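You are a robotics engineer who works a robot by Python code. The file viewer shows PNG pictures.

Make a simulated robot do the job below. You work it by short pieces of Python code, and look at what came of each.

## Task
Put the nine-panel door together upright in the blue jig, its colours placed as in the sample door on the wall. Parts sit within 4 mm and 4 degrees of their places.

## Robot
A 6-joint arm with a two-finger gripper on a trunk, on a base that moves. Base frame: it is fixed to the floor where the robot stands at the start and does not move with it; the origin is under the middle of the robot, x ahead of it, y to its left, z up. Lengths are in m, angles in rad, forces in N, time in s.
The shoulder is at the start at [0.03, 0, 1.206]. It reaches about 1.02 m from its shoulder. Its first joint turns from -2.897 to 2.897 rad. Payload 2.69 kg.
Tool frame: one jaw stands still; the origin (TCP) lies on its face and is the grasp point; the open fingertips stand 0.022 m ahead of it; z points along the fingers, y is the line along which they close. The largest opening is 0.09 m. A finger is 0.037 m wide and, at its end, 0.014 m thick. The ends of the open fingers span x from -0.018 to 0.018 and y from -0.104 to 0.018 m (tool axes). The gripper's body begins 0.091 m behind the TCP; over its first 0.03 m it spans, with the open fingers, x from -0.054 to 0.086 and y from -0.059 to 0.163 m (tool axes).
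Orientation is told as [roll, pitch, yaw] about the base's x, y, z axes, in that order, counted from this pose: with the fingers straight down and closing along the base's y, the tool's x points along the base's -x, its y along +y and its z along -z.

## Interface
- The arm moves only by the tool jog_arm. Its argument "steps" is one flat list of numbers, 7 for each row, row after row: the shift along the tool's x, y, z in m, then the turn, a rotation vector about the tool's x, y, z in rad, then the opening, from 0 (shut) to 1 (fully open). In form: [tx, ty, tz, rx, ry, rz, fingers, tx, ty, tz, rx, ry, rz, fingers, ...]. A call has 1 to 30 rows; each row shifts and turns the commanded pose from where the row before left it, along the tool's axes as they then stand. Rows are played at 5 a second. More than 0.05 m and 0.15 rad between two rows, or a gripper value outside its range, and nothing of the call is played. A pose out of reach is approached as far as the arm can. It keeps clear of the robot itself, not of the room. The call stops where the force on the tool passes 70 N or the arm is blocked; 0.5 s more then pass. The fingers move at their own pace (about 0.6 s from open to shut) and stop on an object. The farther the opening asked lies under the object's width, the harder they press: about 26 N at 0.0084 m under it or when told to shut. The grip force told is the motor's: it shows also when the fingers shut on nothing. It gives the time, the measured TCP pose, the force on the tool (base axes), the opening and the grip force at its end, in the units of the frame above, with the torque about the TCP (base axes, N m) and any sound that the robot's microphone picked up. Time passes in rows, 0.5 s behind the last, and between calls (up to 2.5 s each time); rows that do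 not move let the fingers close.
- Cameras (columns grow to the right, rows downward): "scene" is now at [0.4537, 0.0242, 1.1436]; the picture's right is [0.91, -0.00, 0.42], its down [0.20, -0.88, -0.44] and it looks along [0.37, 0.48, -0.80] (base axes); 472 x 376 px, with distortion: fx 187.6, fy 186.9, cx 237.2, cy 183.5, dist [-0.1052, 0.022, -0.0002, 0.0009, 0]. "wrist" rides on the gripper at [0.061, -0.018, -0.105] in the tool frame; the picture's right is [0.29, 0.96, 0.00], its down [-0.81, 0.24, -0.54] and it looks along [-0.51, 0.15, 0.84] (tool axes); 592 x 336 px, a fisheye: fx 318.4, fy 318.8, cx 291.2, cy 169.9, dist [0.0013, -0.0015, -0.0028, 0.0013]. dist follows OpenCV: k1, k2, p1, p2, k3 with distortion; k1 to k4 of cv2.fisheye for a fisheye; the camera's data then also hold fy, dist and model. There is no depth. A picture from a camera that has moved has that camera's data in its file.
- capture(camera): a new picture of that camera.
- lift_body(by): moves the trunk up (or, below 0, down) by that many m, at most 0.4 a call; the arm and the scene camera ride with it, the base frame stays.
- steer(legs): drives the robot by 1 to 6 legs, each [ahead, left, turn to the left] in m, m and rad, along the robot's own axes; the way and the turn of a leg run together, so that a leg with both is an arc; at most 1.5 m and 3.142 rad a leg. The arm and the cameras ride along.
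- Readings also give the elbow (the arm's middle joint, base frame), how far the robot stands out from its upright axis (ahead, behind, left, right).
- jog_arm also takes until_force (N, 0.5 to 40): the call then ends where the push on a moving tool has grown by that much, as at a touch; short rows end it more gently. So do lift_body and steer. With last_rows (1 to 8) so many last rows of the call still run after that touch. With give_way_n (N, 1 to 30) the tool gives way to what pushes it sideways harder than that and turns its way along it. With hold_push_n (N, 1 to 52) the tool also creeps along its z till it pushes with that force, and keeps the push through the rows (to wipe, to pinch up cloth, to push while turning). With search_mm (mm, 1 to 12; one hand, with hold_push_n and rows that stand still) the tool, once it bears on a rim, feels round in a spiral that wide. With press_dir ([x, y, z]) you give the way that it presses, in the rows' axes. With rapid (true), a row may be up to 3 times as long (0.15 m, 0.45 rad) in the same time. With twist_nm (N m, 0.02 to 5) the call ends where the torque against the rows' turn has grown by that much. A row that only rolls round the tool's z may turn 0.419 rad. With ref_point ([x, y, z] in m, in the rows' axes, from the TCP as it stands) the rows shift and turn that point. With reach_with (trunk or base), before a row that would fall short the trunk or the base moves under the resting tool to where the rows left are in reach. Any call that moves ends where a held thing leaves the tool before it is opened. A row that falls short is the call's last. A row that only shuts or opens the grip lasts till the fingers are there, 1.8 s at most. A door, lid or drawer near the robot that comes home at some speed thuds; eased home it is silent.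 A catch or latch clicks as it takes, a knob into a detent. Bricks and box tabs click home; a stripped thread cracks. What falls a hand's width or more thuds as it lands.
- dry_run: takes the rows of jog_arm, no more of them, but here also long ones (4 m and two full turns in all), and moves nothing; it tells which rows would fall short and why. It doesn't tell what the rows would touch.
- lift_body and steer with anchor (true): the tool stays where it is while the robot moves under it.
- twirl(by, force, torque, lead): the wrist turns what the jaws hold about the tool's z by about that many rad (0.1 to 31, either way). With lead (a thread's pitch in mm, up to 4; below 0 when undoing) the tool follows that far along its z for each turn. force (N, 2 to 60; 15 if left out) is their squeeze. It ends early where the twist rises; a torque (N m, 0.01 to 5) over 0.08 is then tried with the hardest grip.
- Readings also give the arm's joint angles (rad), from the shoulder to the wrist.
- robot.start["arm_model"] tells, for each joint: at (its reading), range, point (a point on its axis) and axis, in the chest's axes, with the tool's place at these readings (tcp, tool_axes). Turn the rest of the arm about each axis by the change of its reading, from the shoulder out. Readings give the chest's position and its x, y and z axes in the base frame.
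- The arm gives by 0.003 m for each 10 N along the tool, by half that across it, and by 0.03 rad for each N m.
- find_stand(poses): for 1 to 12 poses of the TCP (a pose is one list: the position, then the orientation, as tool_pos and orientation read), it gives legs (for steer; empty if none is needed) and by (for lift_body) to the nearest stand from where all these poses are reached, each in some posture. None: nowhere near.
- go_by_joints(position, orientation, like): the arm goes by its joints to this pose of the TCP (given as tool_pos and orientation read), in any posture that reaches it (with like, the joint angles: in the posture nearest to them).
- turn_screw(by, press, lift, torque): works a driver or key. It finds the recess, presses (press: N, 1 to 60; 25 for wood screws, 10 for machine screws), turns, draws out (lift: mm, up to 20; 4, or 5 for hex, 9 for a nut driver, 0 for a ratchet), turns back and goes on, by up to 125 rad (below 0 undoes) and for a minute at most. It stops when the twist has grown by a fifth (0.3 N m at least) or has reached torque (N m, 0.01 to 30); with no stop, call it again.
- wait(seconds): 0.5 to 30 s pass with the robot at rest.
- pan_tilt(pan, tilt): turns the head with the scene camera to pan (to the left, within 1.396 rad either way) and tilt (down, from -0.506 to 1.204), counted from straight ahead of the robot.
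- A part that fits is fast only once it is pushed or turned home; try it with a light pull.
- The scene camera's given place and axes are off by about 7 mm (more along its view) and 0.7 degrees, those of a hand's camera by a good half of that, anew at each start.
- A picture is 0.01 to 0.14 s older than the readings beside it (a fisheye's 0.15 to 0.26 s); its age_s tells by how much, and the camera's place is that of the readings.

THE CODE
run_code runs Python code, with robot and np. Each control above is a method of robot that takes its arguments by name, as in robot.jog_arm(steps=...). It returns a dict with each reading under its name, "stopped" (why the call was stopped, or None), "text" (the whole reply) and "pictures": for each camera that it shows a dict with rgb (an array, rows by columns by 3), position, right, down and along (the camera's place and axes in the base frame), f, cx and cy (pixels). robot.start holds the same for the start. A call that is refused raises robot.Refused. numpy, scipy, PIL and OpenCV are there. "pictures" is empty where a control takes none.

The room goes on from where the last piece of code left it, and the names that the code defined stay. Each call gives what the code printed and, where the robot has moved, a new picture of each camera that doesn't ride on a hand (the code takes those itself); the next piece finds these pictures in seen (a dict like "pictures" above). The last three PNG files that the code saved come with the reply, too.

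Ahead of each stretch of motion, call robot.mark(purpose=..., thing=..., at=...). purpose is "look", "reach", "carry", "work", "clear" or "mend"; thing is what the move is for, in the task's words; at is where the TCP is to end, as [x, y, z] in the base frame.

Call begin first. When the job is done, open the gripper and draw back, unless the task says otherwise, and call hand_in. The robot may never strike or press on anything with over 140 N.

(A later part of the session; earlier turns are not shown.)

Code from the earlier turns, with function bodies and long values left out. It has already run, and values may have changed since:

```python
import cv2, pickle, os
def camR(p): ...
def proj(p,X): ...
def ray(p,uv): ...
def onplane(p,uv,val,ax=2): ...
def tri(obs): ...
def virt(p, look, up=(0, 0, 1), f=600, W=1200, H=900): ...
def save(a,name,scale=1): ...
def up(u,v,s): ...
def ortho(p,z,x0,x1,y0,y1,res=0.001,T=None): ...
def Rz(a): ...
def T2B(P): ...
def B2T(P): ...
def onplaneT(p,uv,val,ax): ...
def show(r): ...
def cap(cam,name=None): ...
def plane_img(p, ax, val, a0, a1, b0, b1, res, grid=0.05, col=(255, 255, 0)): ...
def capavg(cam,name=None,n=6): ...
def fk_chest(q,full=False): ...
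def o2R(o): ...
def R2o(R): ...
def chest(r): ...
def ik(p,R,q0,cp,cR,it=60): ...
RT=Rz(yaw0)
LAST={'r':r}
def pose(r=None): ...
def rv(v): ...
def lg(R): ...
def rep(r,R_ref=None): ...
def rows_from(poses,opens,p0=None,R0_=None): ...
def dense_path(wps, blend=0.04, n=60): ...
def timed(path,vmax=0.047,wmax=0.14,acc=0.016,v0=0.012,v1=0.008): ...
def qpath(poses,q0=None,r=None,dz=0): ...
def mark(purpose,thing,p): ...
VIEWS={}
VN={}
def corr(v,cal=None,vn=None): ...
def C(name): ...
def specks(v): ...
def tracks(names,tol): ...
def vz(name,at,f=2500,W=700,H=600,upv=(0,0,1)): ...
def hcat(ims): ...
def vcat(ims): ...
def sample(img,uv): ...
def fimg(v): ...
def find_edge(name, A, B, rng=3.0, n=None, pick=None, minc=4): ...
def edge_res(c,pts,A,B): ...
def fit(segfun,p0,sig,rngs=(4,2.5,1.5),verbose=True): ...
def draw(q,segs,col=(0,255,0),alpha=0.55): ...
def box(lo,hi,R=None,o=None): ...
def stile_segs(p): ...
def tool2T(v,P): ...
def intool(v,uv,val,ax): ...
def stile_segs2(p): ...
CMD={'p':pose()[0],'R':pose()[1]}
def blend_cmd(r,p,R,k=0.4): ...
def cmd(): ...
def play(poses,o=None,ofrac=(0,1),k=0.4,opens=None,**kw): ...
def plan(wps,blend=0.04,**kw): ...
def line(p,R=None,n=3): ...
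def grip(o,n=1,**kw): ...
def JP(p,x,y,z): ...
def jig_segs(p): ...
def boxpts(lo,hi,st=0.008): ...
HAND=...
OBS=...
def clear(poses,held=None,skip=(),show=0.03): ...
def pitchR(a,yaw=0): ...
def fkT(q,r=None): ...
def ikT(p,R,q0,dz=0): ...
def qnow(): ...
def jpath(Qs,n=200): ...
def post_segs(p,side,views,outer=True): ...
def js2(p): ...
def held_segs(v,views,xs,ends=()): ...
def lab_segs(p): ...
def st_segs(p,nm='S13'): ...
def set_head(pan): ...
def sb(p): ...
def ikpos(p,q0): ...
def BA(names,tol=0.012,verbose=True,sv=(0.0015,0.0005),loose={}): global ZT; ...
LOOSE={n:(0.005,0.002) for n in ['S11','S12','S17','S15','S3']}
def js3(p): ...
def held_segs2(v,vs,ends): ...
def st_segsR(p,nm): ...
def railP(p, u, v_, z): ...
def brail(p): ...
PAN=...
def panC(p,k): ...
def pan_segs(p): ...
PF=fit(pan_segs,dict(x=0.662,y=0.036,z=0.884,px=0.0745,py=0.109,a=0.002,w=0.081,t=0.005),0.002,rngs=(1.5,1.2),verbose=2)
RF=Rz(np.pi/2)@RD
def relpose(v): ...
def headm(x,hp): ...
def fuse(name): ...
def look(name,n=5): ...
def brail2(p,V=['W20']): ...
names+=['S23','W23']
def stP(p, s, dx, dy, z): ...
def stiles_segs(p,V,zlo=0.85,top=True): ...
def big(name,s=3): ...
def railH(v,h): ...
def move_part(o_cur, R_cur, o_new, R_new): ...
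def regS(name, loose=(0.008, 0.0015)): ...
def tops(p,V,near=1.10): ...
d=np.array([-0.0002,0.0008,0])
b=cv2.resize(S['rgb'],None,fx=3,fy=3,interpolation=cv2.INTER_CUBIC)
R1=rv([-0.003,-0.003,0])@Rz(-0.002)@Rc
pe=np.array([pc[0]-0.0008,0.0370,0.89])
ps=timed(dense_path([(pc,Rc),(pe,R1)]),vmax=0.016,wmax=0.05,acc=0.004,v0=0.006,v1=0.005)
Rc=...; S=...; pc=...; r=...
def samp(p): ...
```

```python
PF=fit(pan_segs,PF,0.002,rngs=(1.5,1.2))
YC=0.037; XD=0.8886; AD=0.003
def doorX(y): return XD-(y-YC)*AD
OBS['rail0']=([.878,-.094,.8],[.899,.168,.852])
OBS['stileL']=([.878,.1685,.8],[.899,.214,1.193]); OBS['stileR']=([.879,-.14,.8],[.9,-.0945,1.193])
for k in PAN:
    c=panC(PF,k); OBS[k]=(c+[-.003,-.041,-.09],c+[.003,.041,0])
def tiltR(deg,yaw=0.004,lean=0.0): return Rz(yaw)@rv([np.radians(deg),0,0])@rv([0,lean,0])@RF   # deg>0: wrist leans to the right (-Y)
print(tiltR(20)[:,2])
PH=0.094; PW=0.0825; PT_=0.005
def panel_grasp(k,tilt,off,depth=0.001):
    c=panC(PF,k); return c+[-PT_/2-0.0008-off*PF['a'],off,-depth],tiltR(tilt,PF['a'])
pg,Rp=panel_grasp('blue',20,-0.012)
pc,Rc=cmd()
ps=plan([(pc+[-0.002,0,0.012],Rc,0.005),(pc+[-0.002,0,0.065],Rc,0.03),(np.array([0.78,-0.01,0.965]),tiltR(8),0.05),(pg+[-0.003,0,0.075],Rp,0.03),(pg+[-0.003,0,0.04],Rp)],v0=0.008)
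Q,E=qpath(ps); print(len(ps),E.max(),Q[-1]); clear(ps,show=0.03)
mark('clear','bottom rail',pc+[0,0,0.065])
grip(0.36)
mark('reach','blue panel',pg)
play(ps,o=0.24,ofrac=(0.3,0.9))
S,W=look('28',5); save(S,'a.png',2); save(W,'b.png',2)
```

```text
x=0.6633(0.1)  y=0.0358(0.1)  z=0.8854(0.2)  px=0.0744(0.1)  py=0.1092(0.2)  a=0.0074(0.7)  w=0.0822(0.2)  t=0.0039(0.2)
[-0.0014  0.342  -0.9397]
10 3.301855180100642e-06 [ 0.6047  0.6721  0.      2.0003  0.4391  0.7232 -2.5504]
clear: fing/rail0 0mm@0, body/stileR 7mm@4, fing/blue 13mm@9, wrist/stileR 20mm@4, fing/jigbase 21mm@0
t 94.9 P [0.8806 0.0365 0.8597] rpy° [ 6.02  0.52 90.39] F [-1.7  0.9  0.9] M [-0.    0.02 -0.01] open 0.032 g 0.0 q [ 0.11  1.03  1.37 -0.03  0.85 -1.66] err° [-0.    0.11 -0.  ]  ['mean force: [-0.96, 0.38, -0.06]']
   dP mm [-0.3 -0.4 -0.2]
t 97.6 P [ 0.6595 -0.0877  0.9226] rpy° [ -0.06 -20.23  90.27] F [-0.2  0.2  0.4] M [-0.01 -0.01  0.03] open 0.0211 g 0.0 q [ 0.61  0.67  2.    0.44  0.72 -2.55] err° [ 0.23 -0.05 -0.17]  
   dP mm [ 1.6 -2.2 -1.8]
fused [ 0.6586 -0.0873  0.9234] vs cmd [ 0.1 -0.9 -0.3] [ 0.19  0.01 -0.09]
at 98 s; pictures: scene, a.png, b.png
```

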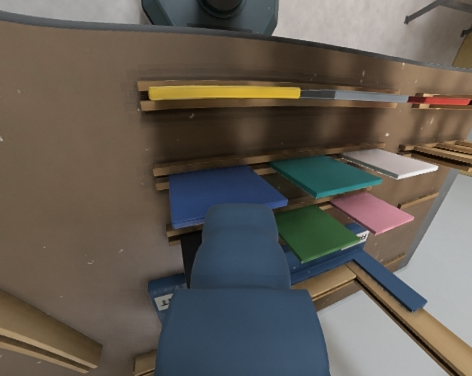

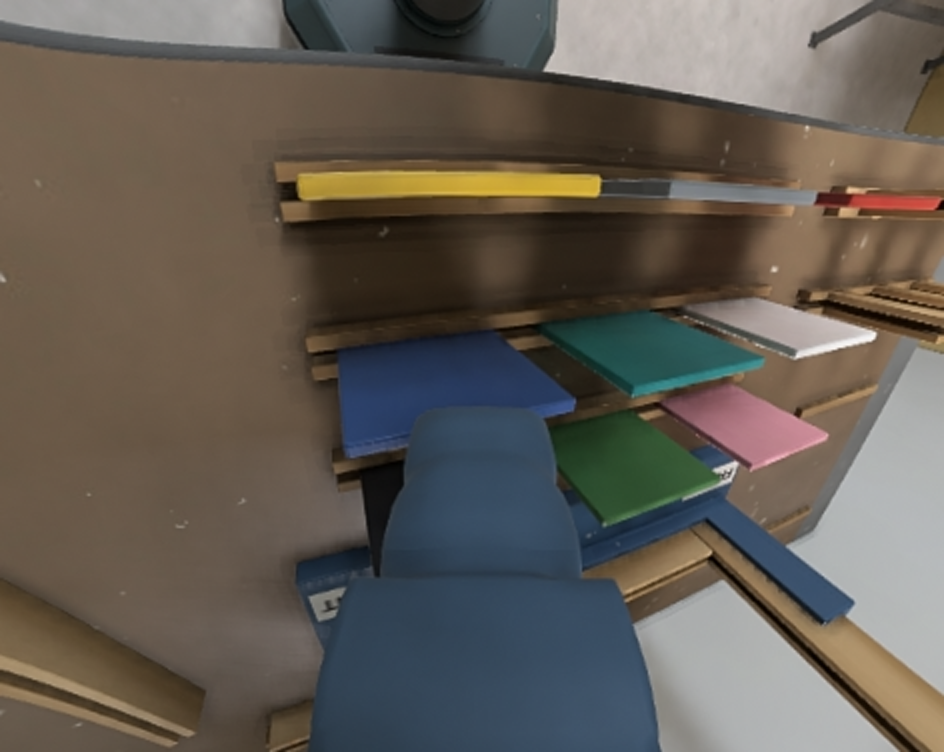

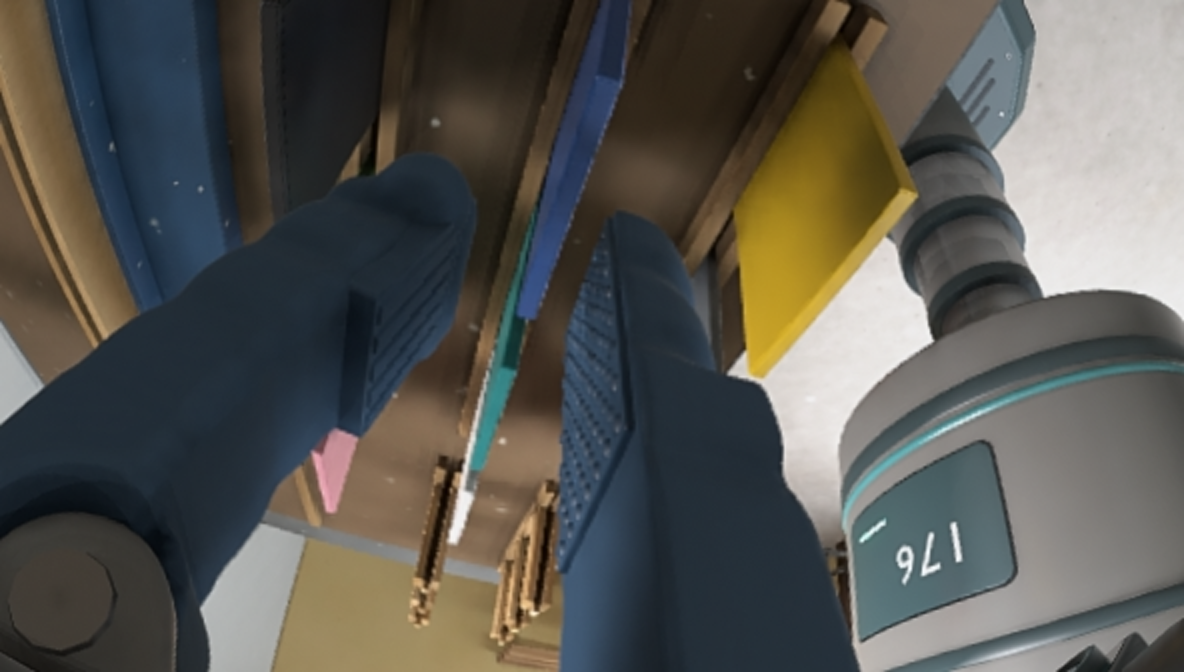

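```python
MS=np.array([(615,603),(830,603),(843,700),(884,800),(886,862),(934,865),(970,960),(1004,1128),(455,1128),(485,960),(518,865),(565,862),(568,790),(601,700)])/3
MWF=np.array([(610,205),(650,212),(697,270),(707,310),(724,366),(767,383),(792,480),(837,560),(867,672),(553,672),(550,560),(558,340),(588,265)])/2
M1=np.array([(440,154),(487,168),(505,210),(492,290),(472,347),(387,448),(352,444),(218,602),(193,672),(0,672),(0,405),(150,305),(250,240),(360,180)])/2
M2=np.array([(325,126),(367,143),(377,175),(362,280),(347,337),(304,415),(272,414),(188,552),(181,672),(0,672),(0,375),(110,290),(190,210),(270,153)])/2
def mask(v):
    if 'mask' not in v:
        m=np.zeros(v['rgb'].shape[:2],np.uint8)
        if 'head' in v:
            if v['cam']=='S':
                if abs(v['head'][0])<0.1: cv2.fillPoly(m,[np.round(MS).astype(np.int32)],1)
            else:
                cv2.fillPoly(m,[np.round(MWF).astype(np.int32)],1)
                if 'open' in v: cv2.fillPoly(m,[np.round(M1+(M2-M1)*(v['open']-0.0193)/0.024).astype(np.int32)],1)
        v['mask']=cv2.dilate(m,np.ones((5,5),np.uint8))
    return v['mask']
_fe=find_edge
def find_edge(name,A,B,rng=3.0,n=None,pick=None,minc=4):
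    pts=_fe(name,A,B,rng,n,pick,minc)
    if len(pts)==0: return pts
    m=cv2.dilate(mask(VIEWS[name]),np.ones((5,5),np.uint8)); ij=np.round(pts[:,:2]).astype(int)
    ok=m[np.clip(ij[:,1],0,m.shape[0]-1),np.clip(ij[:,0],0,m.shape[1]-1)]==0
    return pts[ok]
SCOR={'v':None}
def look(name,n=5,reg=True):
    p,R=pose(); hp=LAST['r']['head pan, tilt']
    for c,cam in (('S','scene'),('W','wrist')):
        v=capavg(cam,None,n); v['tp']=p; v['tR']=R; v['head']=hp; v['cam']=c; v['name']=c+name; v['open']=LAST['r']['opening']; VIEWS[c+name]=v
    p,R=fuse(name); print('fused',p.round(4),'vs cmd',((p-CMD['p'])*1e3).round(1),np.degrees(lg(R@CMD['R'].T)).round(2))
    if SCOR['v'] is not None:
        Rb=RT@R; VN['S'+name]=np.r_[Rb@SCOR['v'][:3],Rb@SCOR['v'][3:]]
    return VIEWS['S'+name],VIEWS['W'+name]
for nm in ('27','28'):
    VIEWS['W'+nm]['open']={'27':0.0193,'28':0.0211}[nm]
# head offset (in tool axes) from the registered views with this head setting
def vn_tool(n): Rb=RT@VIEWS[n]['tR']; return np.r_[Rb.T@VN[n][:3],Rb.T@VN[n][3:]]
for n in ('S25','S26','S27','S28'):
    Rb=RT@VIEWS[n]['tR']; t_=vn_tool('S23'); VN[n]=np.r_[Rb@t_[:3],Rb@t_[3:]]
names+=['S24','S25','S26','W26','S27','W27','S28','W28']
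for n in ('S24','S25','S26','S27','S28'): LOOSE[n]=(0.004,0.0015)
SP=BA(names,0.004,verbose=['W26','W27','W28'],loose=LOOSE,sv=(0.001,0.0004))
for n in ('S23','S24','S25','S26','S27','S28'): print(n,(vn_tool(n)*1e3).round(1))
def panel_model(o0,R0_):
    # frame: origin top centre of mid plane; x to the right (-Y), y to the front, z down
    def fr(p): return o0+R0_@np.array([p['x'],p['y'],p['z']]), R0_@rv([p['rx'],p['ry'],p['rz']])
    def f(p,nS,nW,zmax=None,bottom=True):
        o_,R=fr(p); P=lambda x,y,z:o_+R@np.array([x,y,z]); w=p.get('w',PW)/2; t=p.get('t',PT_)/2; h=p.get('h',PH); zm=h-.003 if zmax is None else zmax; o=[]
        VS=[nS] if nS else []; VW=[nW] if nW else []
        o+=[(P(-w+.002,t,0),P(w-.002,t,0),VW),(P(-w+.002,-t,0),P(w-.002,-t,0),VS)]
        for s in(-1,1): o.append((P(s*w,t,.003),P(s*w,t,zm),VS) if True else None)
        if nW:
            cw=R.T@(B2T(C(nW)['position'])-o_)
            o.append((P(-w,-t,.003),P(-w,-t,zm),VW))
            o.append((P(w,t,.003),P(w,t,zm),VW if cw[0]>w+.01 else []))
            o.append((P(w,-t,.003),P(w,-t,zm),VW if cw[0]<w-.01 else []))
        if bottom:
            o.append((P(-w+.002,t,h),P(w-.002,t,h),VS)); o.append((P(-w+.002,-t,h),P(w-.002,-t,h),VW))
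        return o
    return fr,f
Z6=dict(x=0,y=0,z=0,rx=0,ry=0,rz=0)
fr,f=panel_model(panC(PF,'blue'),Rz(PF['a'])@RF)
q=fit(lambda p:f(p,'S28','W28',0.075,False),dict(Z6,w=PW,t=PT_),dict(x=.002,y=.002,z=.002,rx=.01,ry=.002,rz=.01,w=.001,t=.001),rngs=(2.5,1.5),verbose=2)
print(fr(q)[0])
save(hcat([draw(big('S28',3),f(q,'S28','W28',.075,False))['rgb'][400:900,400:1000],draw(big('W28',3),f(q,'S28','W28',.075,False))['rgb'][0:600,600:1200]]),'a.png')
```

```text
S [ 3.  -7.3 -0.2  1.4  1.   3.5] [0.8 0.8 0.9 0.3 0.5 0.7]
W [-2.9  1.7  0.1  1.  -1.1  4. ] [0.6 0.8 0.8 0.3 0.5 0.7]
ZT 0.7886789442912591 0.0007694294761297628 71
W26 11 med px 0.06 [-0.2 -0.7 -0.1] [ 0.2 -0.4  0.1]
W27 5 med px 0.02 [ 0.2 -0.2  0.5] [0.  0.1 0.2]
W28 2 med px 0.03 [0.9 0.2 0.6] [-0.3  0.5  0.3]
S23 [ 0.9 -1.3  1.   0.7 -0.4  0.1]
S24 [ 0.2 -0.9  0.7  1.1 -0.7 -0.1]
S25 [ 1.4 -0.3  0.9  1.2 -0.6  0.1]
S26 [-2.   1.2  0.5  2.3 -1.3 -0.9]
S27 [-1.5  1.1 -0.3  2.  -0.8 -0.3]
S28 [-0.6 -0.7 -0.8  1.2 -0.9  0.3]
x=0.0005(0.2)  y=-0.0001(0.1)  z=-0.0011(1.3)  rx=0.0047(4.2)  ry=-0.0001(1.9)  rz=0.0028(3.2)  w=0.0824(0.4)  t=0.0051(0.3)
0W28:0.1/12 | 2S28:0.1/5 | 3S28:-0.0/4 | 4W28:-0.0/6 | 5W28:-0.0/2
[ 0.6642 -0.074   0.8865]
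at 98 s; pictures: a.png
```

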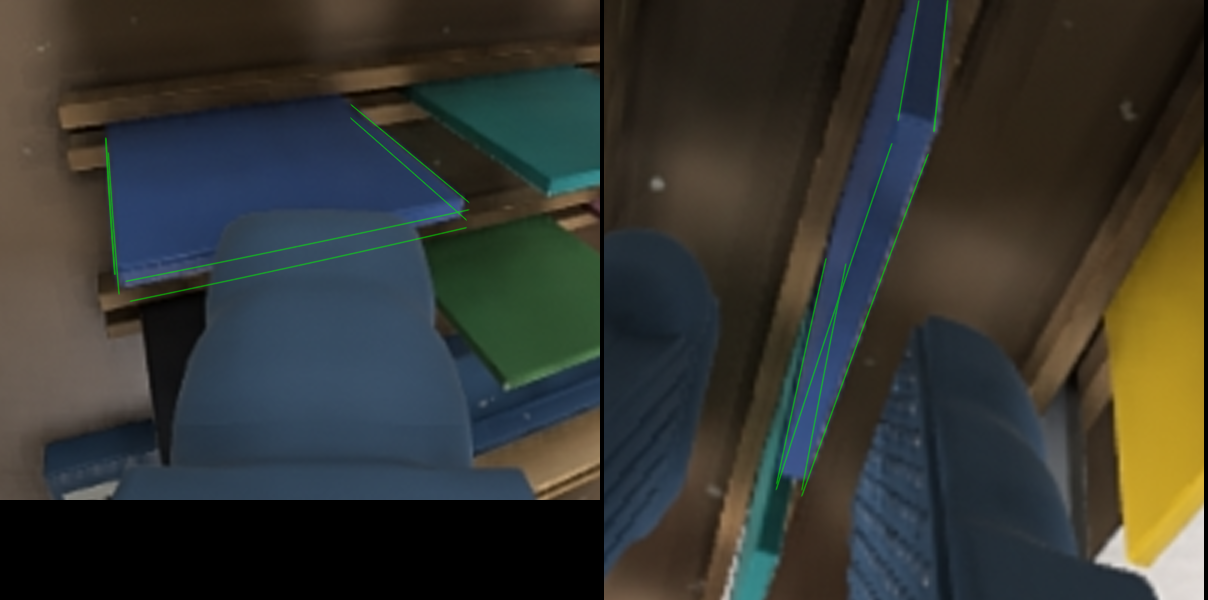

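```python
SCOR['v']=np.mean([vn_tool(n) for n in ('S25','S26','S27','S28')],0); print(SCOR['v'])
PF['z']=0.8828
def panel_model(o0,R0_):
    def fr(p): return o0+R0_@np.array([p['x'],p['y'],p['z']]), R0_@rv([p['rx'],p['ry'],p['rz']])
    def f(p,nS,nW,zmax=None,bottom=True):
        o_,R=fr(p); P=lambda x,y,z:o_+R@np.array([x,y,z]); w=p.get('w',PW)/2; t=p.get('t',PT_)/2; h=p.get('h',PH); zm=h-.003 if zmax is None else zmax; o=[]
        VS=[nS] if nS else []; VW=[nW] if nW else []
        o+=[(P(-w+.002,t,0),P(w-.002,t,0),VW)]
        for s in(-1,1): o+=[(P(s*(w-.002),-t,0),P(s*(w-.010),-t,0),VS)]
        for s in(-1,1): o.append((P(s*w,t,.003),P(s*w,t,zm),VS))
        if nW:
            cw=R.T@(B2T(C(nW)['position'])-o_)
            o.append((P(-w,-t,.003),P(-w,-t,zm),VW))
            o.append((P(w,t,.003),P(w,t,zm),VW if cw[0]>w+.01 else []))
            o.append((P(w,-t,.003),P(w,-t,zm),VW if cw[0]<w-.01 else []))
        if bottom:
            o.append((P(-w+.002,t,h),P(w-.002,t,h),VS)); o.append((P(-w+.002,-t,h),P(w-.002,-t,h),VW))
        return o
    return fr,f
fr,f=panel_model(panC(PF,'blue'),Rz(PF['a'])@RF)
q=fit(lambda p:f(p,'S28','W28',0.075,False),dict(Z6,w=PW,t=PT_),dict(x=.002,y=.002,z=.002,rx=.01,ry=.002,rz=.01,w=.001,t=.001),rngs=(2.5,1.5),verbose=2)
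cB=fr(q)[0]; print(cB)
def safe(ps,held=None,lim=0.012,ignore=(),verbose=0.025):
    out={}; parts=dict(HAND)
    if held is not None: parts['held']=held
    pp=[]
    for a,b in zip([cmd()]+list(ps[:-1]),ps):
        for t in (1/3,2/3,1): pp.append((a[0]+(b[0]-a[0])*t,a[1]@rv(lg(a[1].T@b[1])*t)))
    for i,(p,R) in enumerate(pp):
        for k,P in parts.items():
            Wp=p+P@R.T; a,b=Wp.min(0),Wp.max(0)
            for o,(lo,hi) in OBS.items():
                lo=np.array(lo);hi=np.array(hi)
                if np.linalg.norm(np.maximum(0,np.maximum(lo-b,a-hi)))>0.05: continue
                d=np.linalg.norm(np.maximum(0,np.maximum(lo-Wp,Wp-hi)),axis=1).min()
                if d<out.get((k,o),(9,))[0]: out[(k,o)]=(d,i//3)
    Q,E=qpath(ps)
    print('rows',len(ps),'ik %.4f'%E.max(),'clear:',', '.join('%s/%s %.0f@%d'%(k[0],k[1],v[0]*1e3,v[1]) for k,v in sorted(out.items(),key=lambda t:t[1][0]) if v[0]<verbose))
    bad=[k for k,v in out.items() if v[0]<lim and '%s/%s'%k not in ignore]
    assert not bad and E.max()<0.002,('unsafe',bad,E.max())
Rp=tiltR(20,0.006); pg=cB+[-PT_/2-0.0005,-0.012,-0.001]
ps=plan([(pg+[-0.0025,0,0.015],Rp,0.01),(pg,Rp)],vmax=0.014,v0=0.01,v1=0.005)
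safe(ps,ignore=['fing/blue'])
r=play(ps,o=0.17)
r=play([cmd()]*2,opens=[0.1,0.0],k=0)
S,W=look('29',3); save(hcat([cv2.resize(S['rgb'],None,fx=1.5,fy=1.5),cv2.resize(W['rgb'],None,fx=1.5,fy=1.5)]),'a.png')
```

```text
[-0.0007  0.0003  0.0001  0.0017 -0.0009 -0.0002]
x=0.0006(0.2)  y=0.0002(0.1)  z=0.0007(0.6)  rx=0.0171(4.3)  ry=-0.0003(1.9)  rz=0.0003(3.2)  w=0.0822(0.4)  t=0.0053(0.3)
0W28:0.2/12 | 2S28:-0.2/1 | 3S28:0.0/4 | 4S28:-0.1/4 | 5W28:-0.1/6 | 6W28:-0.5/2
[ 0.6639 -0.074   0.8821]
rows 4 ik 0.0000 clear: fing/blue 0@3
t 99.0 P [ 0.6605 -0.0862  0.8811] rpy° [  0.11 -20.05  90.27] F [ 0.3 -0.1 -0.5] M [-0.01  0.04  0.  ] open 0.0149 g 0.0 q [ 0.6   0.76  1.99  0.48  0.65 -2.6 ] err° [ 0.05  0.11 -0.03]  
   dP mm [-0.4 -0.2  0. ]
t 100.0 P [ 0.6591 -0.0859  0.8822] rpy° [  0.23 -19.94  90.16] F [ 0.6  0.4 -0.1] M [-0.03 -0.04 -0.03] open 0.0064 g 24.8 q [ 0.6   0.76  1.99  0.48  0.65 -2.6 ] err° [-0.08  0.17 -0.09]  ['mean force: [0.18, 0.07, 0.02]']
   dP mm [-1.6  0.2  1.1]
fused [ 0.6599 -0.0863  0.8811] vs cmd [-0.9 -0.2  0.1] [-0.03  0.16 -0.06]
at 100 s; pictures: scene, a.png
```

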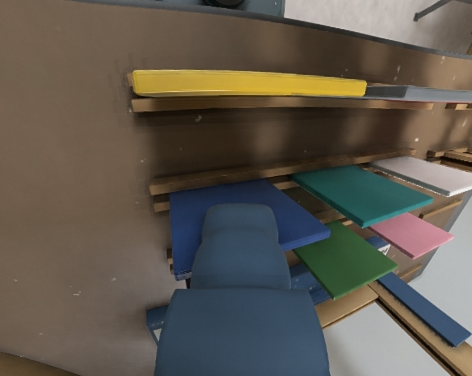

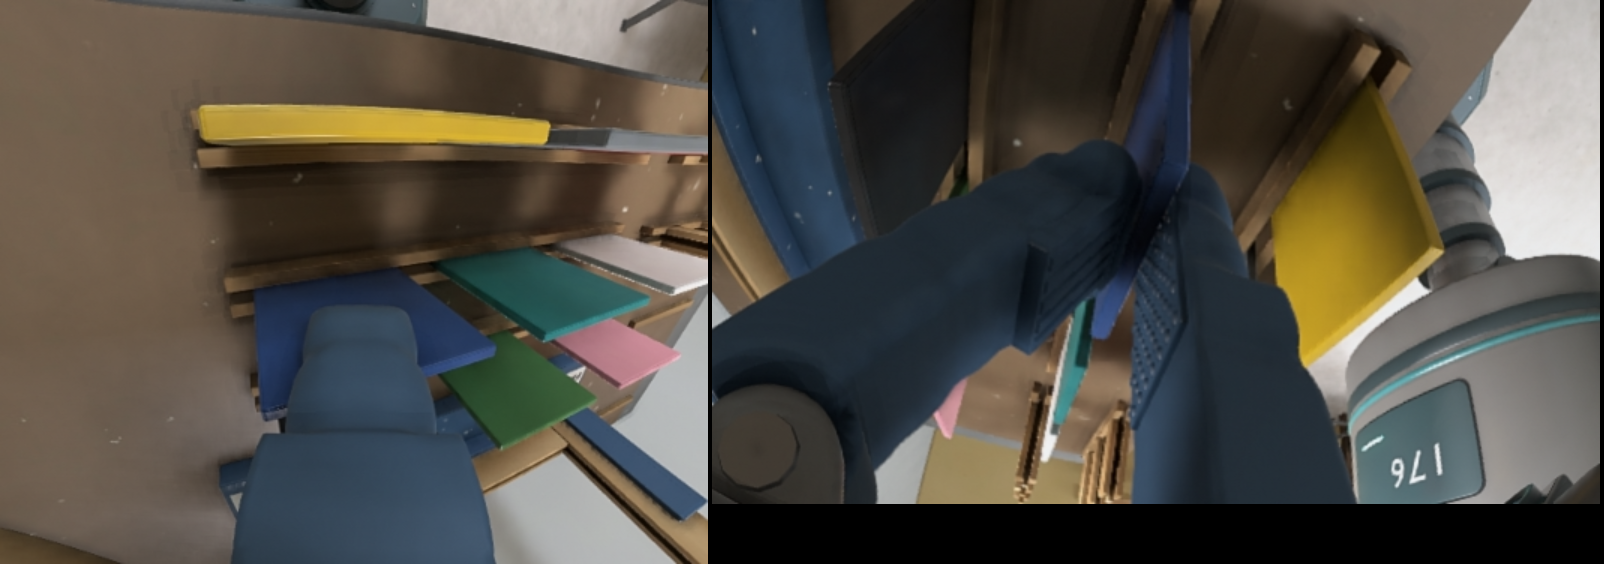

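```python
HELD={}
def set_held(o,R,v):
    HELD['o']=(o-v['tp'])@v['tR']; HELD['R']=v['tR'].T@R
def tool_for(o,R):   # tool pose that puts the held frame at o,R
    Rt=R@HELD['R'].T; return o-Rt@HELD['o'],Rt
def held_pts(lo,hi): return HELD['o']+boxpts(lo,hi,0.006)@HELD['R'].T
set_held(cB,Rz(0.006)@RF,VIEWS['S29']); HELD['o'][1]=-0.0025; print(HELD)
pan_box=([-PW/2,-.0025,0],[PW/2,.0025,PH])
RDoor=Rz(AD)@RF
ZR=[0.852,0.960,1.068]   # tops of the rails under rows 0..2
del OBS['blue']
pc,Rc=cmd()
hp,hR=tool_for(np.array([doorX(0.119),0.119,ZR[0]+0.010+PH]),RDoor)
ps=plan([(pc+[0,0,0.125],Rc,0.025),(np.array([0.785,hp[1]-0.015,1.01]),hR,0.05),(hp+[-0.02,0,0.02],hR,0.02),(hp,hR)],v0=0.008)
safe(ps,held_pts(*pan_box),lim=0.007,ignore=['held/table'])
mark('carry','blue panel',tool_for(np.array([doorX(0.1335),0.1335,ZR[0]-0.007+PH]),RDoor)[0])
r=play(ps)
S,W=look('30',5); save(S,'a.png',3); save(W,'b.png',2)
```

```text
{'o': array([-0.0119, -0.0025,  0.0033]), 'R': array([[ 0.9398,  0.0023,  0.3418],
       [-0.0012,  1.    , -0.0035],
       [-0.3418,  0.0029,  0.9398]])}
rows 12 ik 0.0000 clear: held/table 4@0, held/stileL 8@11, held/rail0 10@11, held/teal 23@3, held/postL 24@11
t 102.9 P [0.8847 0.1094 0.9551] rpy° [  0.29 -20.    90.22] F [ 0.5 -0.1 -0.4] M [ 0.04  0.   -0.02] open 0.0064 g 25.3 q [ 0.13  0.85  1.47  0.44  0.92 -1.99] err° [0.01 0.07 0.21]  
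   dP mm [-1.2  2.7  0. ]
fused [0.8847 0.1084 0.9559] vs cmd [-0.7  0.6  0.9] [-0.02  0.08  0.11]
at 103 s; pictures: scene, a.png, b.png
```

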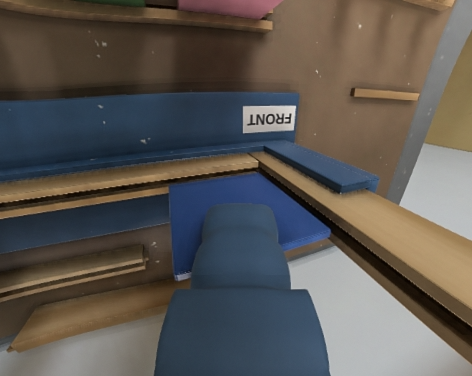

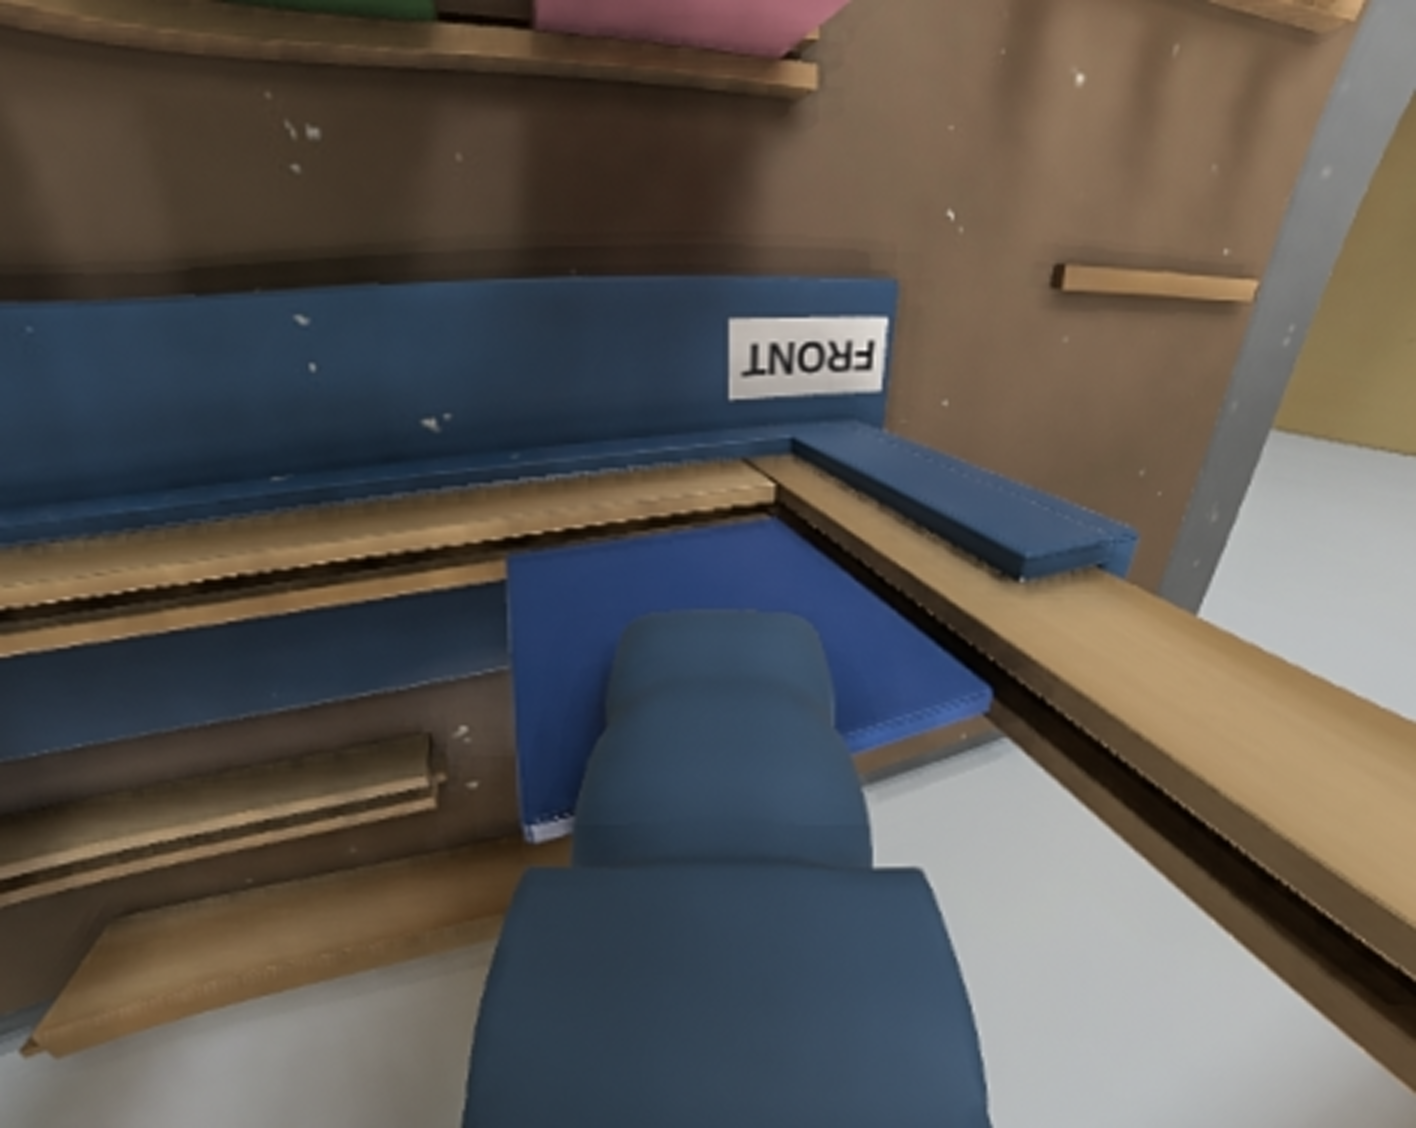

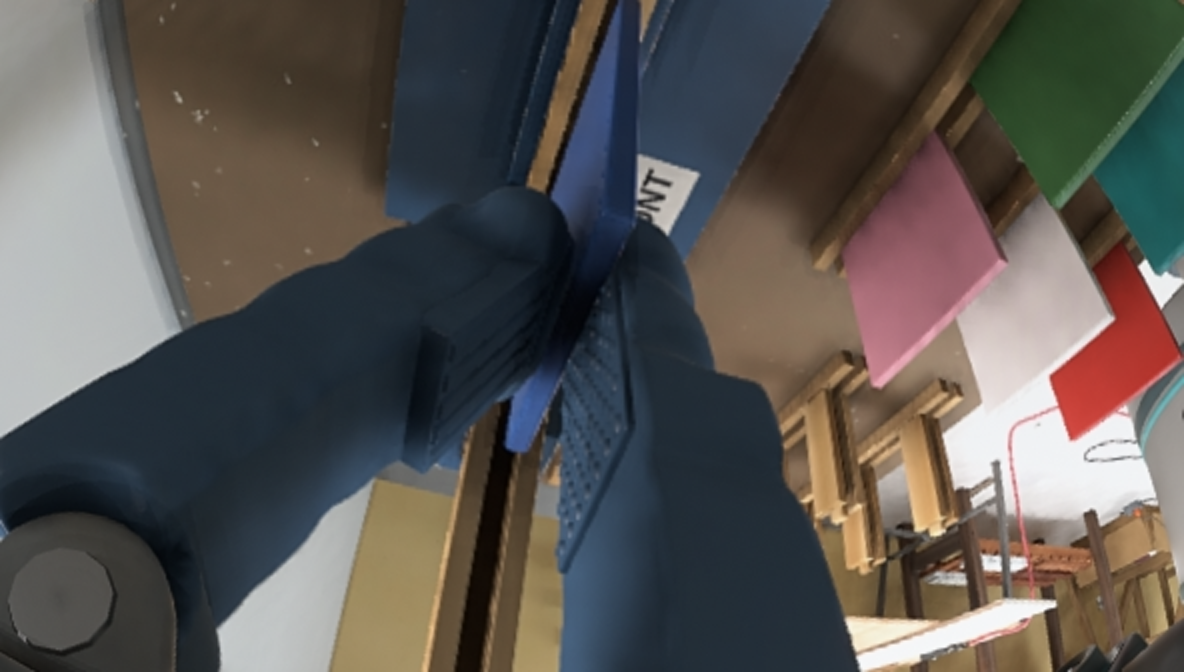

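```python
TH=0.0194; GW=0.0074
def rail_top_segs(p,nS,nW,yS,yW):
    X=lambda y:p['xr']-(y-p['yc'])*p['ar']; z=p['zr']; o=[]
    for dx in (-TH/2,-GW/2,GW/2,TH/2):
        for (a,b) in yS: o.append(([X(a)+dx,a,z],[X(b)+dx,b,z],[nS]))
        for (a,b,which) in yW:
            if which=='all' or (which=='back' and dx>0) or (which=='front' and dx<0): o.append(([X(a)+dx,a,z],[X(b)+dx,b,z],[nW]))
    return o
def stile_in_segs(p,s,nS,nW,zS,zW,z0):
    P=lambda dx,z:[p['xs']+p['lx']*(z-z0)+dx,p['ys']+p['ly']*(z-z0),z]; o=[]
    for (a,b,dxs) in zS:
        for dx in dxs: o.append((P(dx,a),P(dx,b),[nS]))
    for (a,b,dxs) in zW:
        for dx in dxs: o.append((P(dx,a),P(dx,b),[nW]))
    return o
ALL4=(-TH/2,-GW/2,GW/2,TH/2)
def held_now(v): return v['tp']+v['tR']@HELD['o'], v['tR']@HELD['R']
regS('S30',(0.001,0.0005))
fr,f=panel_model(*held_now(VIEWS['S30']))
psig=dict(x=.002,y=.0015,z=.002,rx=.04,ry=.02,rz=.015)
q=fit(lambda p:f(p,'S30','W30'),Z6,psig,rngs=(4,2.5,1.5),verbose=2)
o_,R=fr(q); print('panel top',o_,'bottom',o_+R@[0,0,PH],'rot°',np.degrees(lg(R@RF.T)))
g=lambda p:rail_top_segs(dict(p,yc=0.12),'S30','W30',[(-.03,.02),(.02,.07)],[(0.07,0.125,'back')])+[([p['xr']-TH/2,.08,p['zr']],[p['xr']-TH/2,.16,p['zr']],['S30'])]+stile_in_segs(p,1,'S30','W30',[(.86,.95,ALL4[:2]),(.965,1.02,ALL4)],[(.96,1.04,ALL4)],0.95)
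D=fit(g,dict(xr=0.8884,ar=0.003,zr=0.852,xs=0.8884,ys=0.1685,lx=0,ly=0),dict(xr=.002,ar=.003,zr=.002,xs=.002,ys=.002,lx=.003,ly=.003),rngs=(2,1.5),verbose=2)
save(hcat([draw(big('S30',3),f(q,'S30','W30')+g(D))['rgb'][400:1000,300:1300],draw(big('W30',3),f(q,'S30','W30')+g(D))['rgb'][0:1008,600:1100]]),'a.png')
```

```text
reg S30 11 [-0.4  0.9 -0.4] [ 1.4 -1.9 -0.3]
x=0.0006(0.2)  y=0.0008(0.1)  z=-0.0001(0.3)  rx=0.0180(1.6)  ry=-0.0014(3.7)  rz=0.0088(1.8)
0W30:1.0/3 | 1S30:0.0/1 | 3S30:-0.1/8 | 4S30:-0.2/8 | 5W30:-0.5/2 | 6W30:0.0/9 | 8S30:1.0/3 | 9W30:-0.1/7
panel top [0.8864 0.1201 0.957 ] bottom [0.8879 0.1202 0.863 ] rot° [ 0.0701 -0.9259 -0.1397]
xr=0.8887(0.1)  ar=0.0061(1.5)  zr=0.8515(0.3)  xs=0.8880(0.1)  ys=0.1681(0.1)  lx=-0.0015(1.8)  ly=0.0006(2.3)
0S30:0.2/6 | 1S30:-0.0/6 | 2S30:0.0/6 | 3S30:0.0/6 | 4S30:-0.1/6 | 5S30:-0.2/6 | 6W30:-0.1/5 | 7S30:0.1/6 | 8S30:0.1/5 | 9W30:1.3/1 | 10S30:-0.0/5 | 11S30:-0.0/8 | 12S30:0.2/8 | 13S30:0.3/9 | 14S30:0.3/10 | 15S30:-0.2/10 | 16S30:-0.3/11 | 17W30:0.4/7 | 18W30:1.0/2 | 19W30:-0.4/7 | 20W30:-0.3/8
at 103 s; pictures: a.png
```

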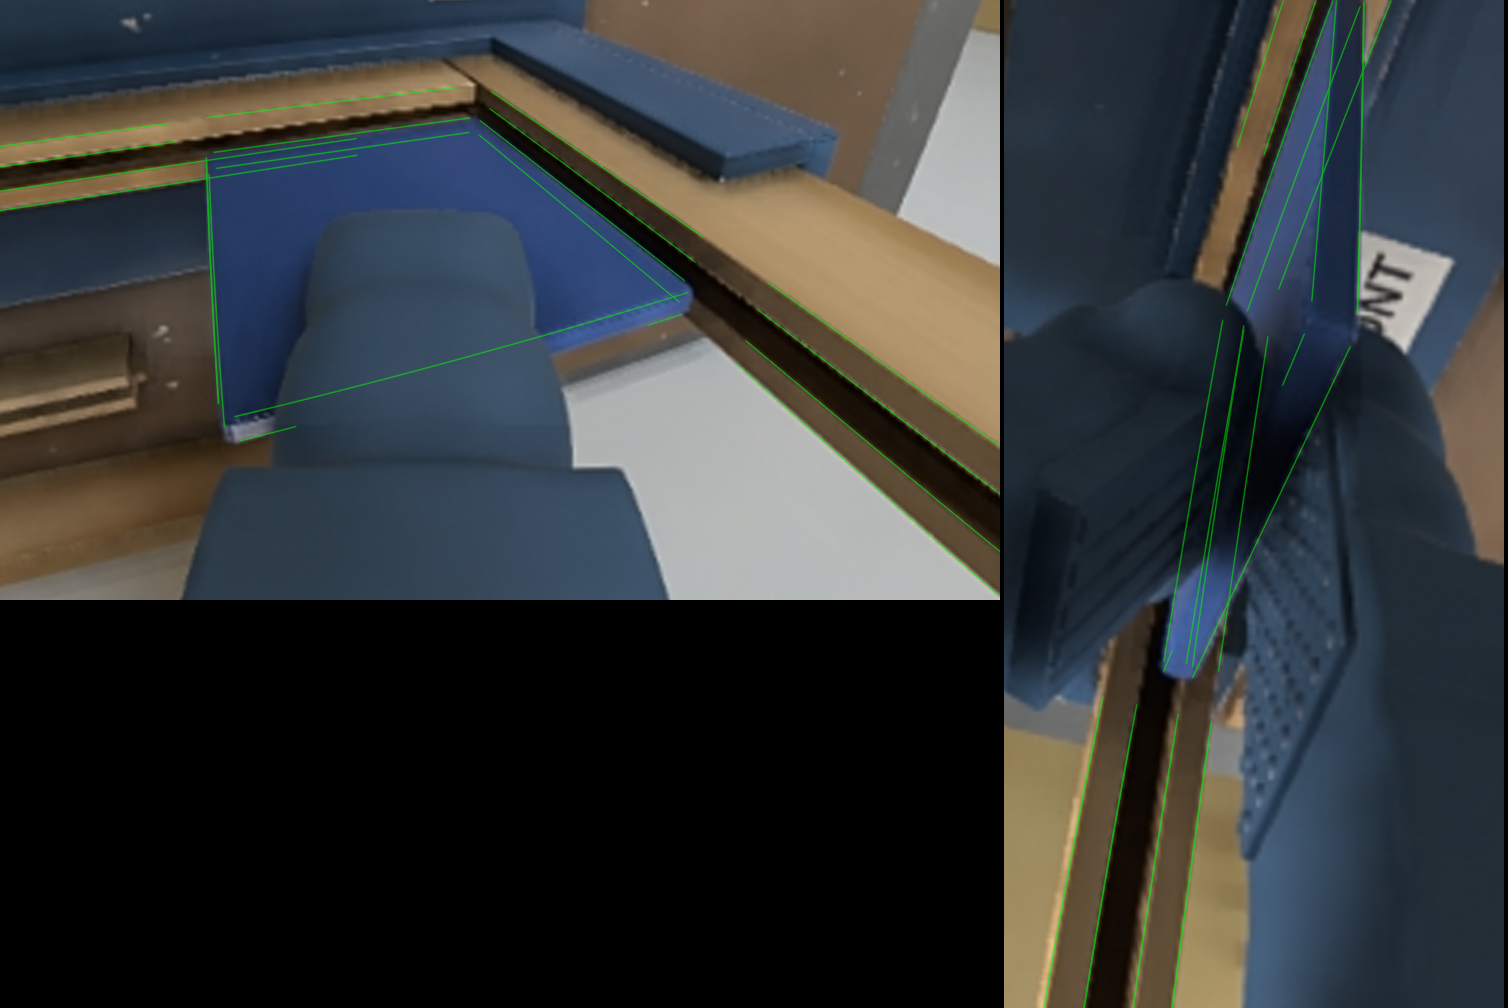

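```python
Rt_=Rz(0.005)@RF
def part_to(o_new,R_new): return move_part(o_,R,np.array(o_new,float),R_new)
zt=0.8515-0.007+PH
w1=part_to([0.8885,0.1215,zt+0.011],Rt_); w2=part_to([0.8884,0.123,zt+0.002],Rt_); w3=part_to([0.8883,0.1335,zt+0.0015],Rt_)
ps=plan([(w1[0],w1[1],0.002),(w2[0],w2[1],0.002),w3],vmax=0.004,wmax=0.012,acc=0.004,v0=0.004,v1=0.003); print(len(ps))
r=play(ps,until_force=2.5)
S,W=look('31',5); save(hcat([big('S31',3)['rgb'][400:1000,300:1300],big('W31',2)['rgb'][0:672,350:750]]),'a.png')
```

```text
7
t 104.6 P [0.8879 0.122  0.9389] rpy° [  1.15 -19.82  90.22] F [ 0.6 -0.9 -0.2] M [-0.05  0.04 -0.01] open 0.0064 g 25.2 q [ 0.11  0.89  1.45  0.44  0.91 -1.98] err° [-0.1  -0.08 -0.01]  
   dP mm [0.5 0.8 0.8]
fused [0.888  0.1214 0.9381] vs cmd [ 0.4 -0.1 -0.3] [-0.02  0.03  0.04]
at 105 s; pictures: scene, a.png
```

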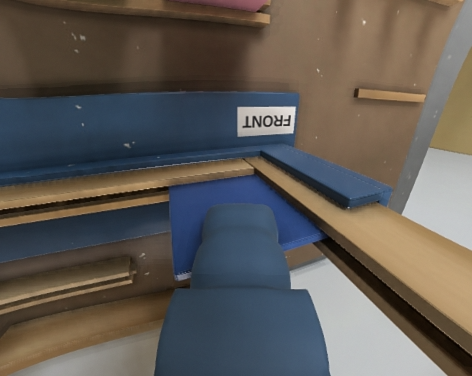

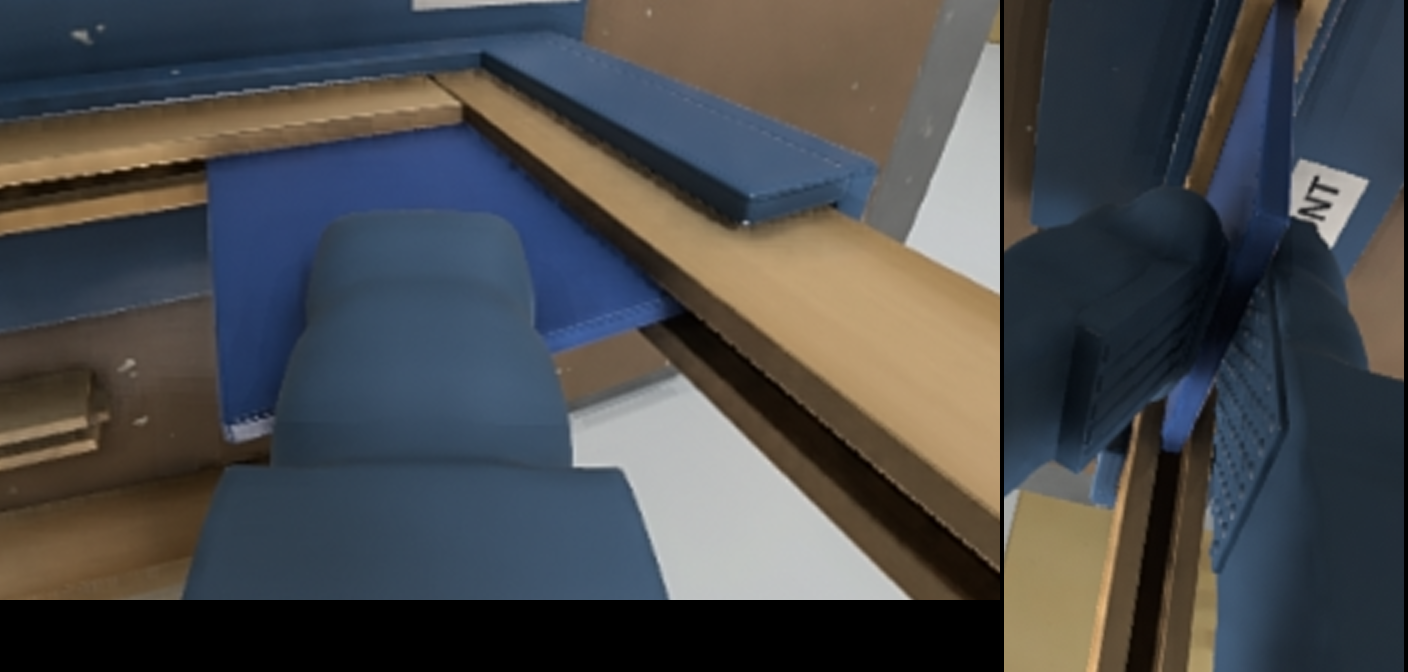

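```python
MW=0.026; MH=0.080
def munC(p,i,j):   # i: 0 front rack, 1 back rack ; j: 0..2 from the right
    dx=(i-1)*p['px']; dy=j*p['py']; return np.array([p['x']+dx-dy*p['a'],p['y']+dy+dx*p['a'],p['z']])
def mun_segs(p):
    o=[]; t=TH/2; w=MW/2
    P=lambda i,j,x,y,z=0:munC(p,i,j)+[x,y,z]
    for j,V in ((0,['S6']),(1,['S6','S16','S15']),(2,['S16','S15'])):
        for s in(-1,1): o.append((P(1,j,t,s*w,-.004),P(1,j,t,s*w,-.075),V if s<0 else [v for v in V if v!='S6']))
        o.append((P(1,j,t,-w+.002),P(1,j,t,w-.002),V))
    o.append((P(1,0,t,w,-.004),P(1,0,t,w,-.075),['S6']))
    for dx in ALL4: o.append((P(1,0,dx,-w,-.004),P(1,0,dx,-w,-.07),['S20','S21'])); o.append((P(0,0,dx,-w,-.004),P(0,0,dx,-w,-.07),['S20','S21'] if dx>-.005 else []))
    o.append((P(0,2,t,-w,-.004),P(0,2,t,-w,-.03),['S16','S15'])); o.append((P(0,2,t,w,-.004),P(0,2,t,w,-.03),['S16','S15']))
    return o
MF=fit(mun_segs,dict(x=0.672,y=0.307,z=0.881,px=0.083,py=0.08,a=0.005),dict(x=.003,y=.003,z=.002,px=.003,py=.001,a=.002),rngs=(2.5,1.5),verbose=2)
OBS.pop('munt1');OBS.pop('munt2')
for i in (0,1):
    for j in range(3):
        c=munC(MF,i,j); OBS['m%d%d'%(i,j)]=(c+[-.01,-.013,-.09],c+[.01,.013,.007])
save(hcat([draw(big(n,3),mun_segs(MF))['rgb'][a:a+500,b:b+500] for n,a,b in (('S6',50,0),('S20',50,600),('S23',0,900))]),'a.png')
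pc,Rc=cmd()
r=play([(pc+[0,0.0003*i,-0.0012*i],Rc) for i in (1,2,3)],until_force=2)
```

```text
x=0.6715(0.1)  y=0.3061(0.2)  z=0.8813(0.2)  px=0.0848(0.2)  py=0.0800(0.1)  a=0.0041(1.3)
0S6:-0.0/4 | 3S6:0.0/5 | 3S16:-0.2/5 | 3S15:0.2/4 | 4S16:-0.2/5 | 4S15:0.2/4 | 5S6:0.5/1 | 5S16:0.1/1 | 5S15:-1.0/1 | 6S16:-0.3/6 | 6S15:0.1/5 | 7S16:-0.1/6 | 7S15:0.3/5 | 8S16:-0.0/2 | 9S6:0.0/4 | 10S20:-0.1/3 | 10S21:0.3/3 | 12S20:-1.0/3 | 12S21:-0.3/4 | 13S20:-0.7/3 | 13S21:-0.0/5 | 14S20:-0.3/3 | 14S21:0.4/4 | 15S20:-0.3/3 | 15S21:0.3/5 | 16S20:-0.0/3 | 16S21:0.5/4 | 17S20:-0.2/3 | 17S21:0.5/5 | 18S16:-0.3/2 | 18S15:-0.2/1 | 19S16:0.1/2 | 19S15:0.2/1
t 105.8 P [0.8874 0.1226 0.9385] rpy° [  1.2  -20.05  90.27] F [ 0.1 -0.1  1.8] M [0.02 0.01 0.  ] open 0.0064 g 25.2 q [ 0.11  0.89  1.44  0.44  0.91 -1.98] err° [0.17 0.01 0.07] stopped in row 3: the force on the tool changed by as much as was asked; the commanded pose now lies on the row's line, as far along as the tool got ["stopped in row 3: the force on the tool changed by as much as was asked; the commanded pose now lies on the row's line, as far along as the tool got"]
   dP mm [-0.1  0.2  3.7]
at 106 s; pictures: scene, a.png
```

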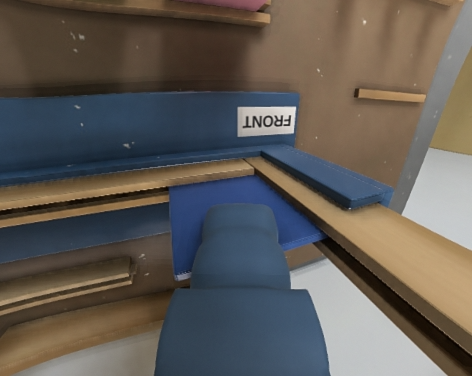

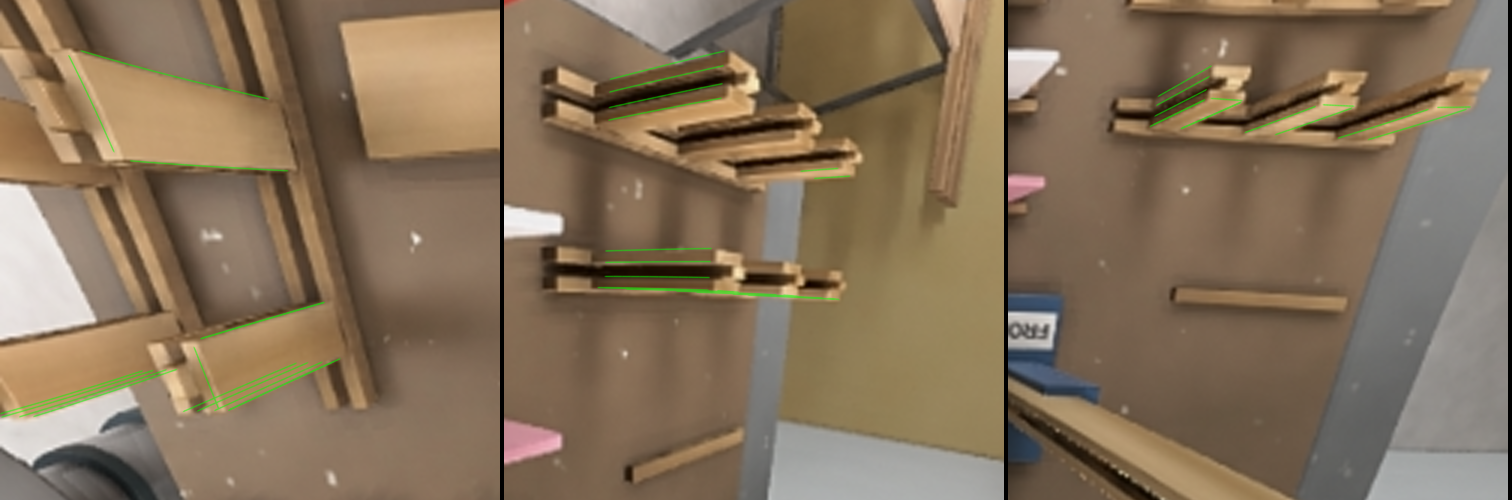

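```python
def door_obs(name,y,row,kind):
    w=PW/2 if kind=='p' else MW/2; t=.003 if kind=='p' else .01
    OBS[name]=([doorX(y)-t,y-w,ZR[row]],[doorX(y)+t,y+w,ZR[row]+0.087])
door_obs('Dblue',0.1338,0,'p')
def munt_grasp(i,j,tilt=0,off=0.0):
    c=munC(MF,i,j); return c+[-TH/2-0.0006,off,-0.002],tiltR(tilt,MF['a'],np.radians(-0.5))
pg,Rm=munt_grasp(1,0)
pc,Rc=cmd(); upv=-Rc[:,2]
wps=[(pc+[-0.003,0,0]+0.008*upv,Rc,0.004),(pc+[-0.004,-0.005,0]+0.05*upv,Rc,0.02),(np.array([0.78,0.12,0.995]),tiltR(14),0.05),(pg+[-0.004,0,0.07],Rm,0.035),(pg+[-0.0035,0,0.012],Rm,0.006),(pg,Rm)]
ps=plan(wps,v0=0.008,v1=0.005,acc=0.012)
safe(ps,ignore=['fing/Dblue','fing/m10','fing/stileL'])
mark('clear','blue panel',wps[1][0])
grip(0.2)
mark('reach','muntin',pg)
r=play(ps,o=0.36,ofrac=(0.3,0.7))
S,W=look('32',3); save(hcat([cv2.resize(S['rgb'],None,fx=1.5,fy=1.5),cv2.resize(W['rgb'],None,fx=1.5,fy=1.5)]),'a.png')
```

```text
rows 13 ik 0.0000 clear: fing/Dblue 0@0, fing/m10 0@12, fing/stileL 23@0, body/stileL 24@4
t 106.3 P [0.8872 0.1232 0.9382] rpy° [  1.38 -19.48  90.27] F [-1.5 -0.2 -0.1] M [-0.    0.02  0.01] open 0.0182 g 0.0 q [ 0.11  0.89  1.45  0.43  0.91 -1.97] err° [-0.57  0.16  0.06]  ['mean force: [-0.76, -0.8, 0.46]']
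   dP mm [-0.3  0.7 -0.3]
t 110.1 P [0.6609 0.3041 0.8773] rpy° [-0.57  0.4  90.16] F [ 0.4 -0.3 -0.7] M [ 0.02  0.02 -0.02] open 0.0322 g 0.1 q [-0.45  0.69  2.13 -0.04  0.32 -1.08] err° [-0.4  -0.07 -0.08]  
   dP mm [-0.3 -2.  -2. ]
fused [0.6606 0.304  0.8768] vs cmd [-0.5 -1.3 -1.7] [-0.31 -0.04 -0.02]
at 110 s; pictures: scene, a.png
```

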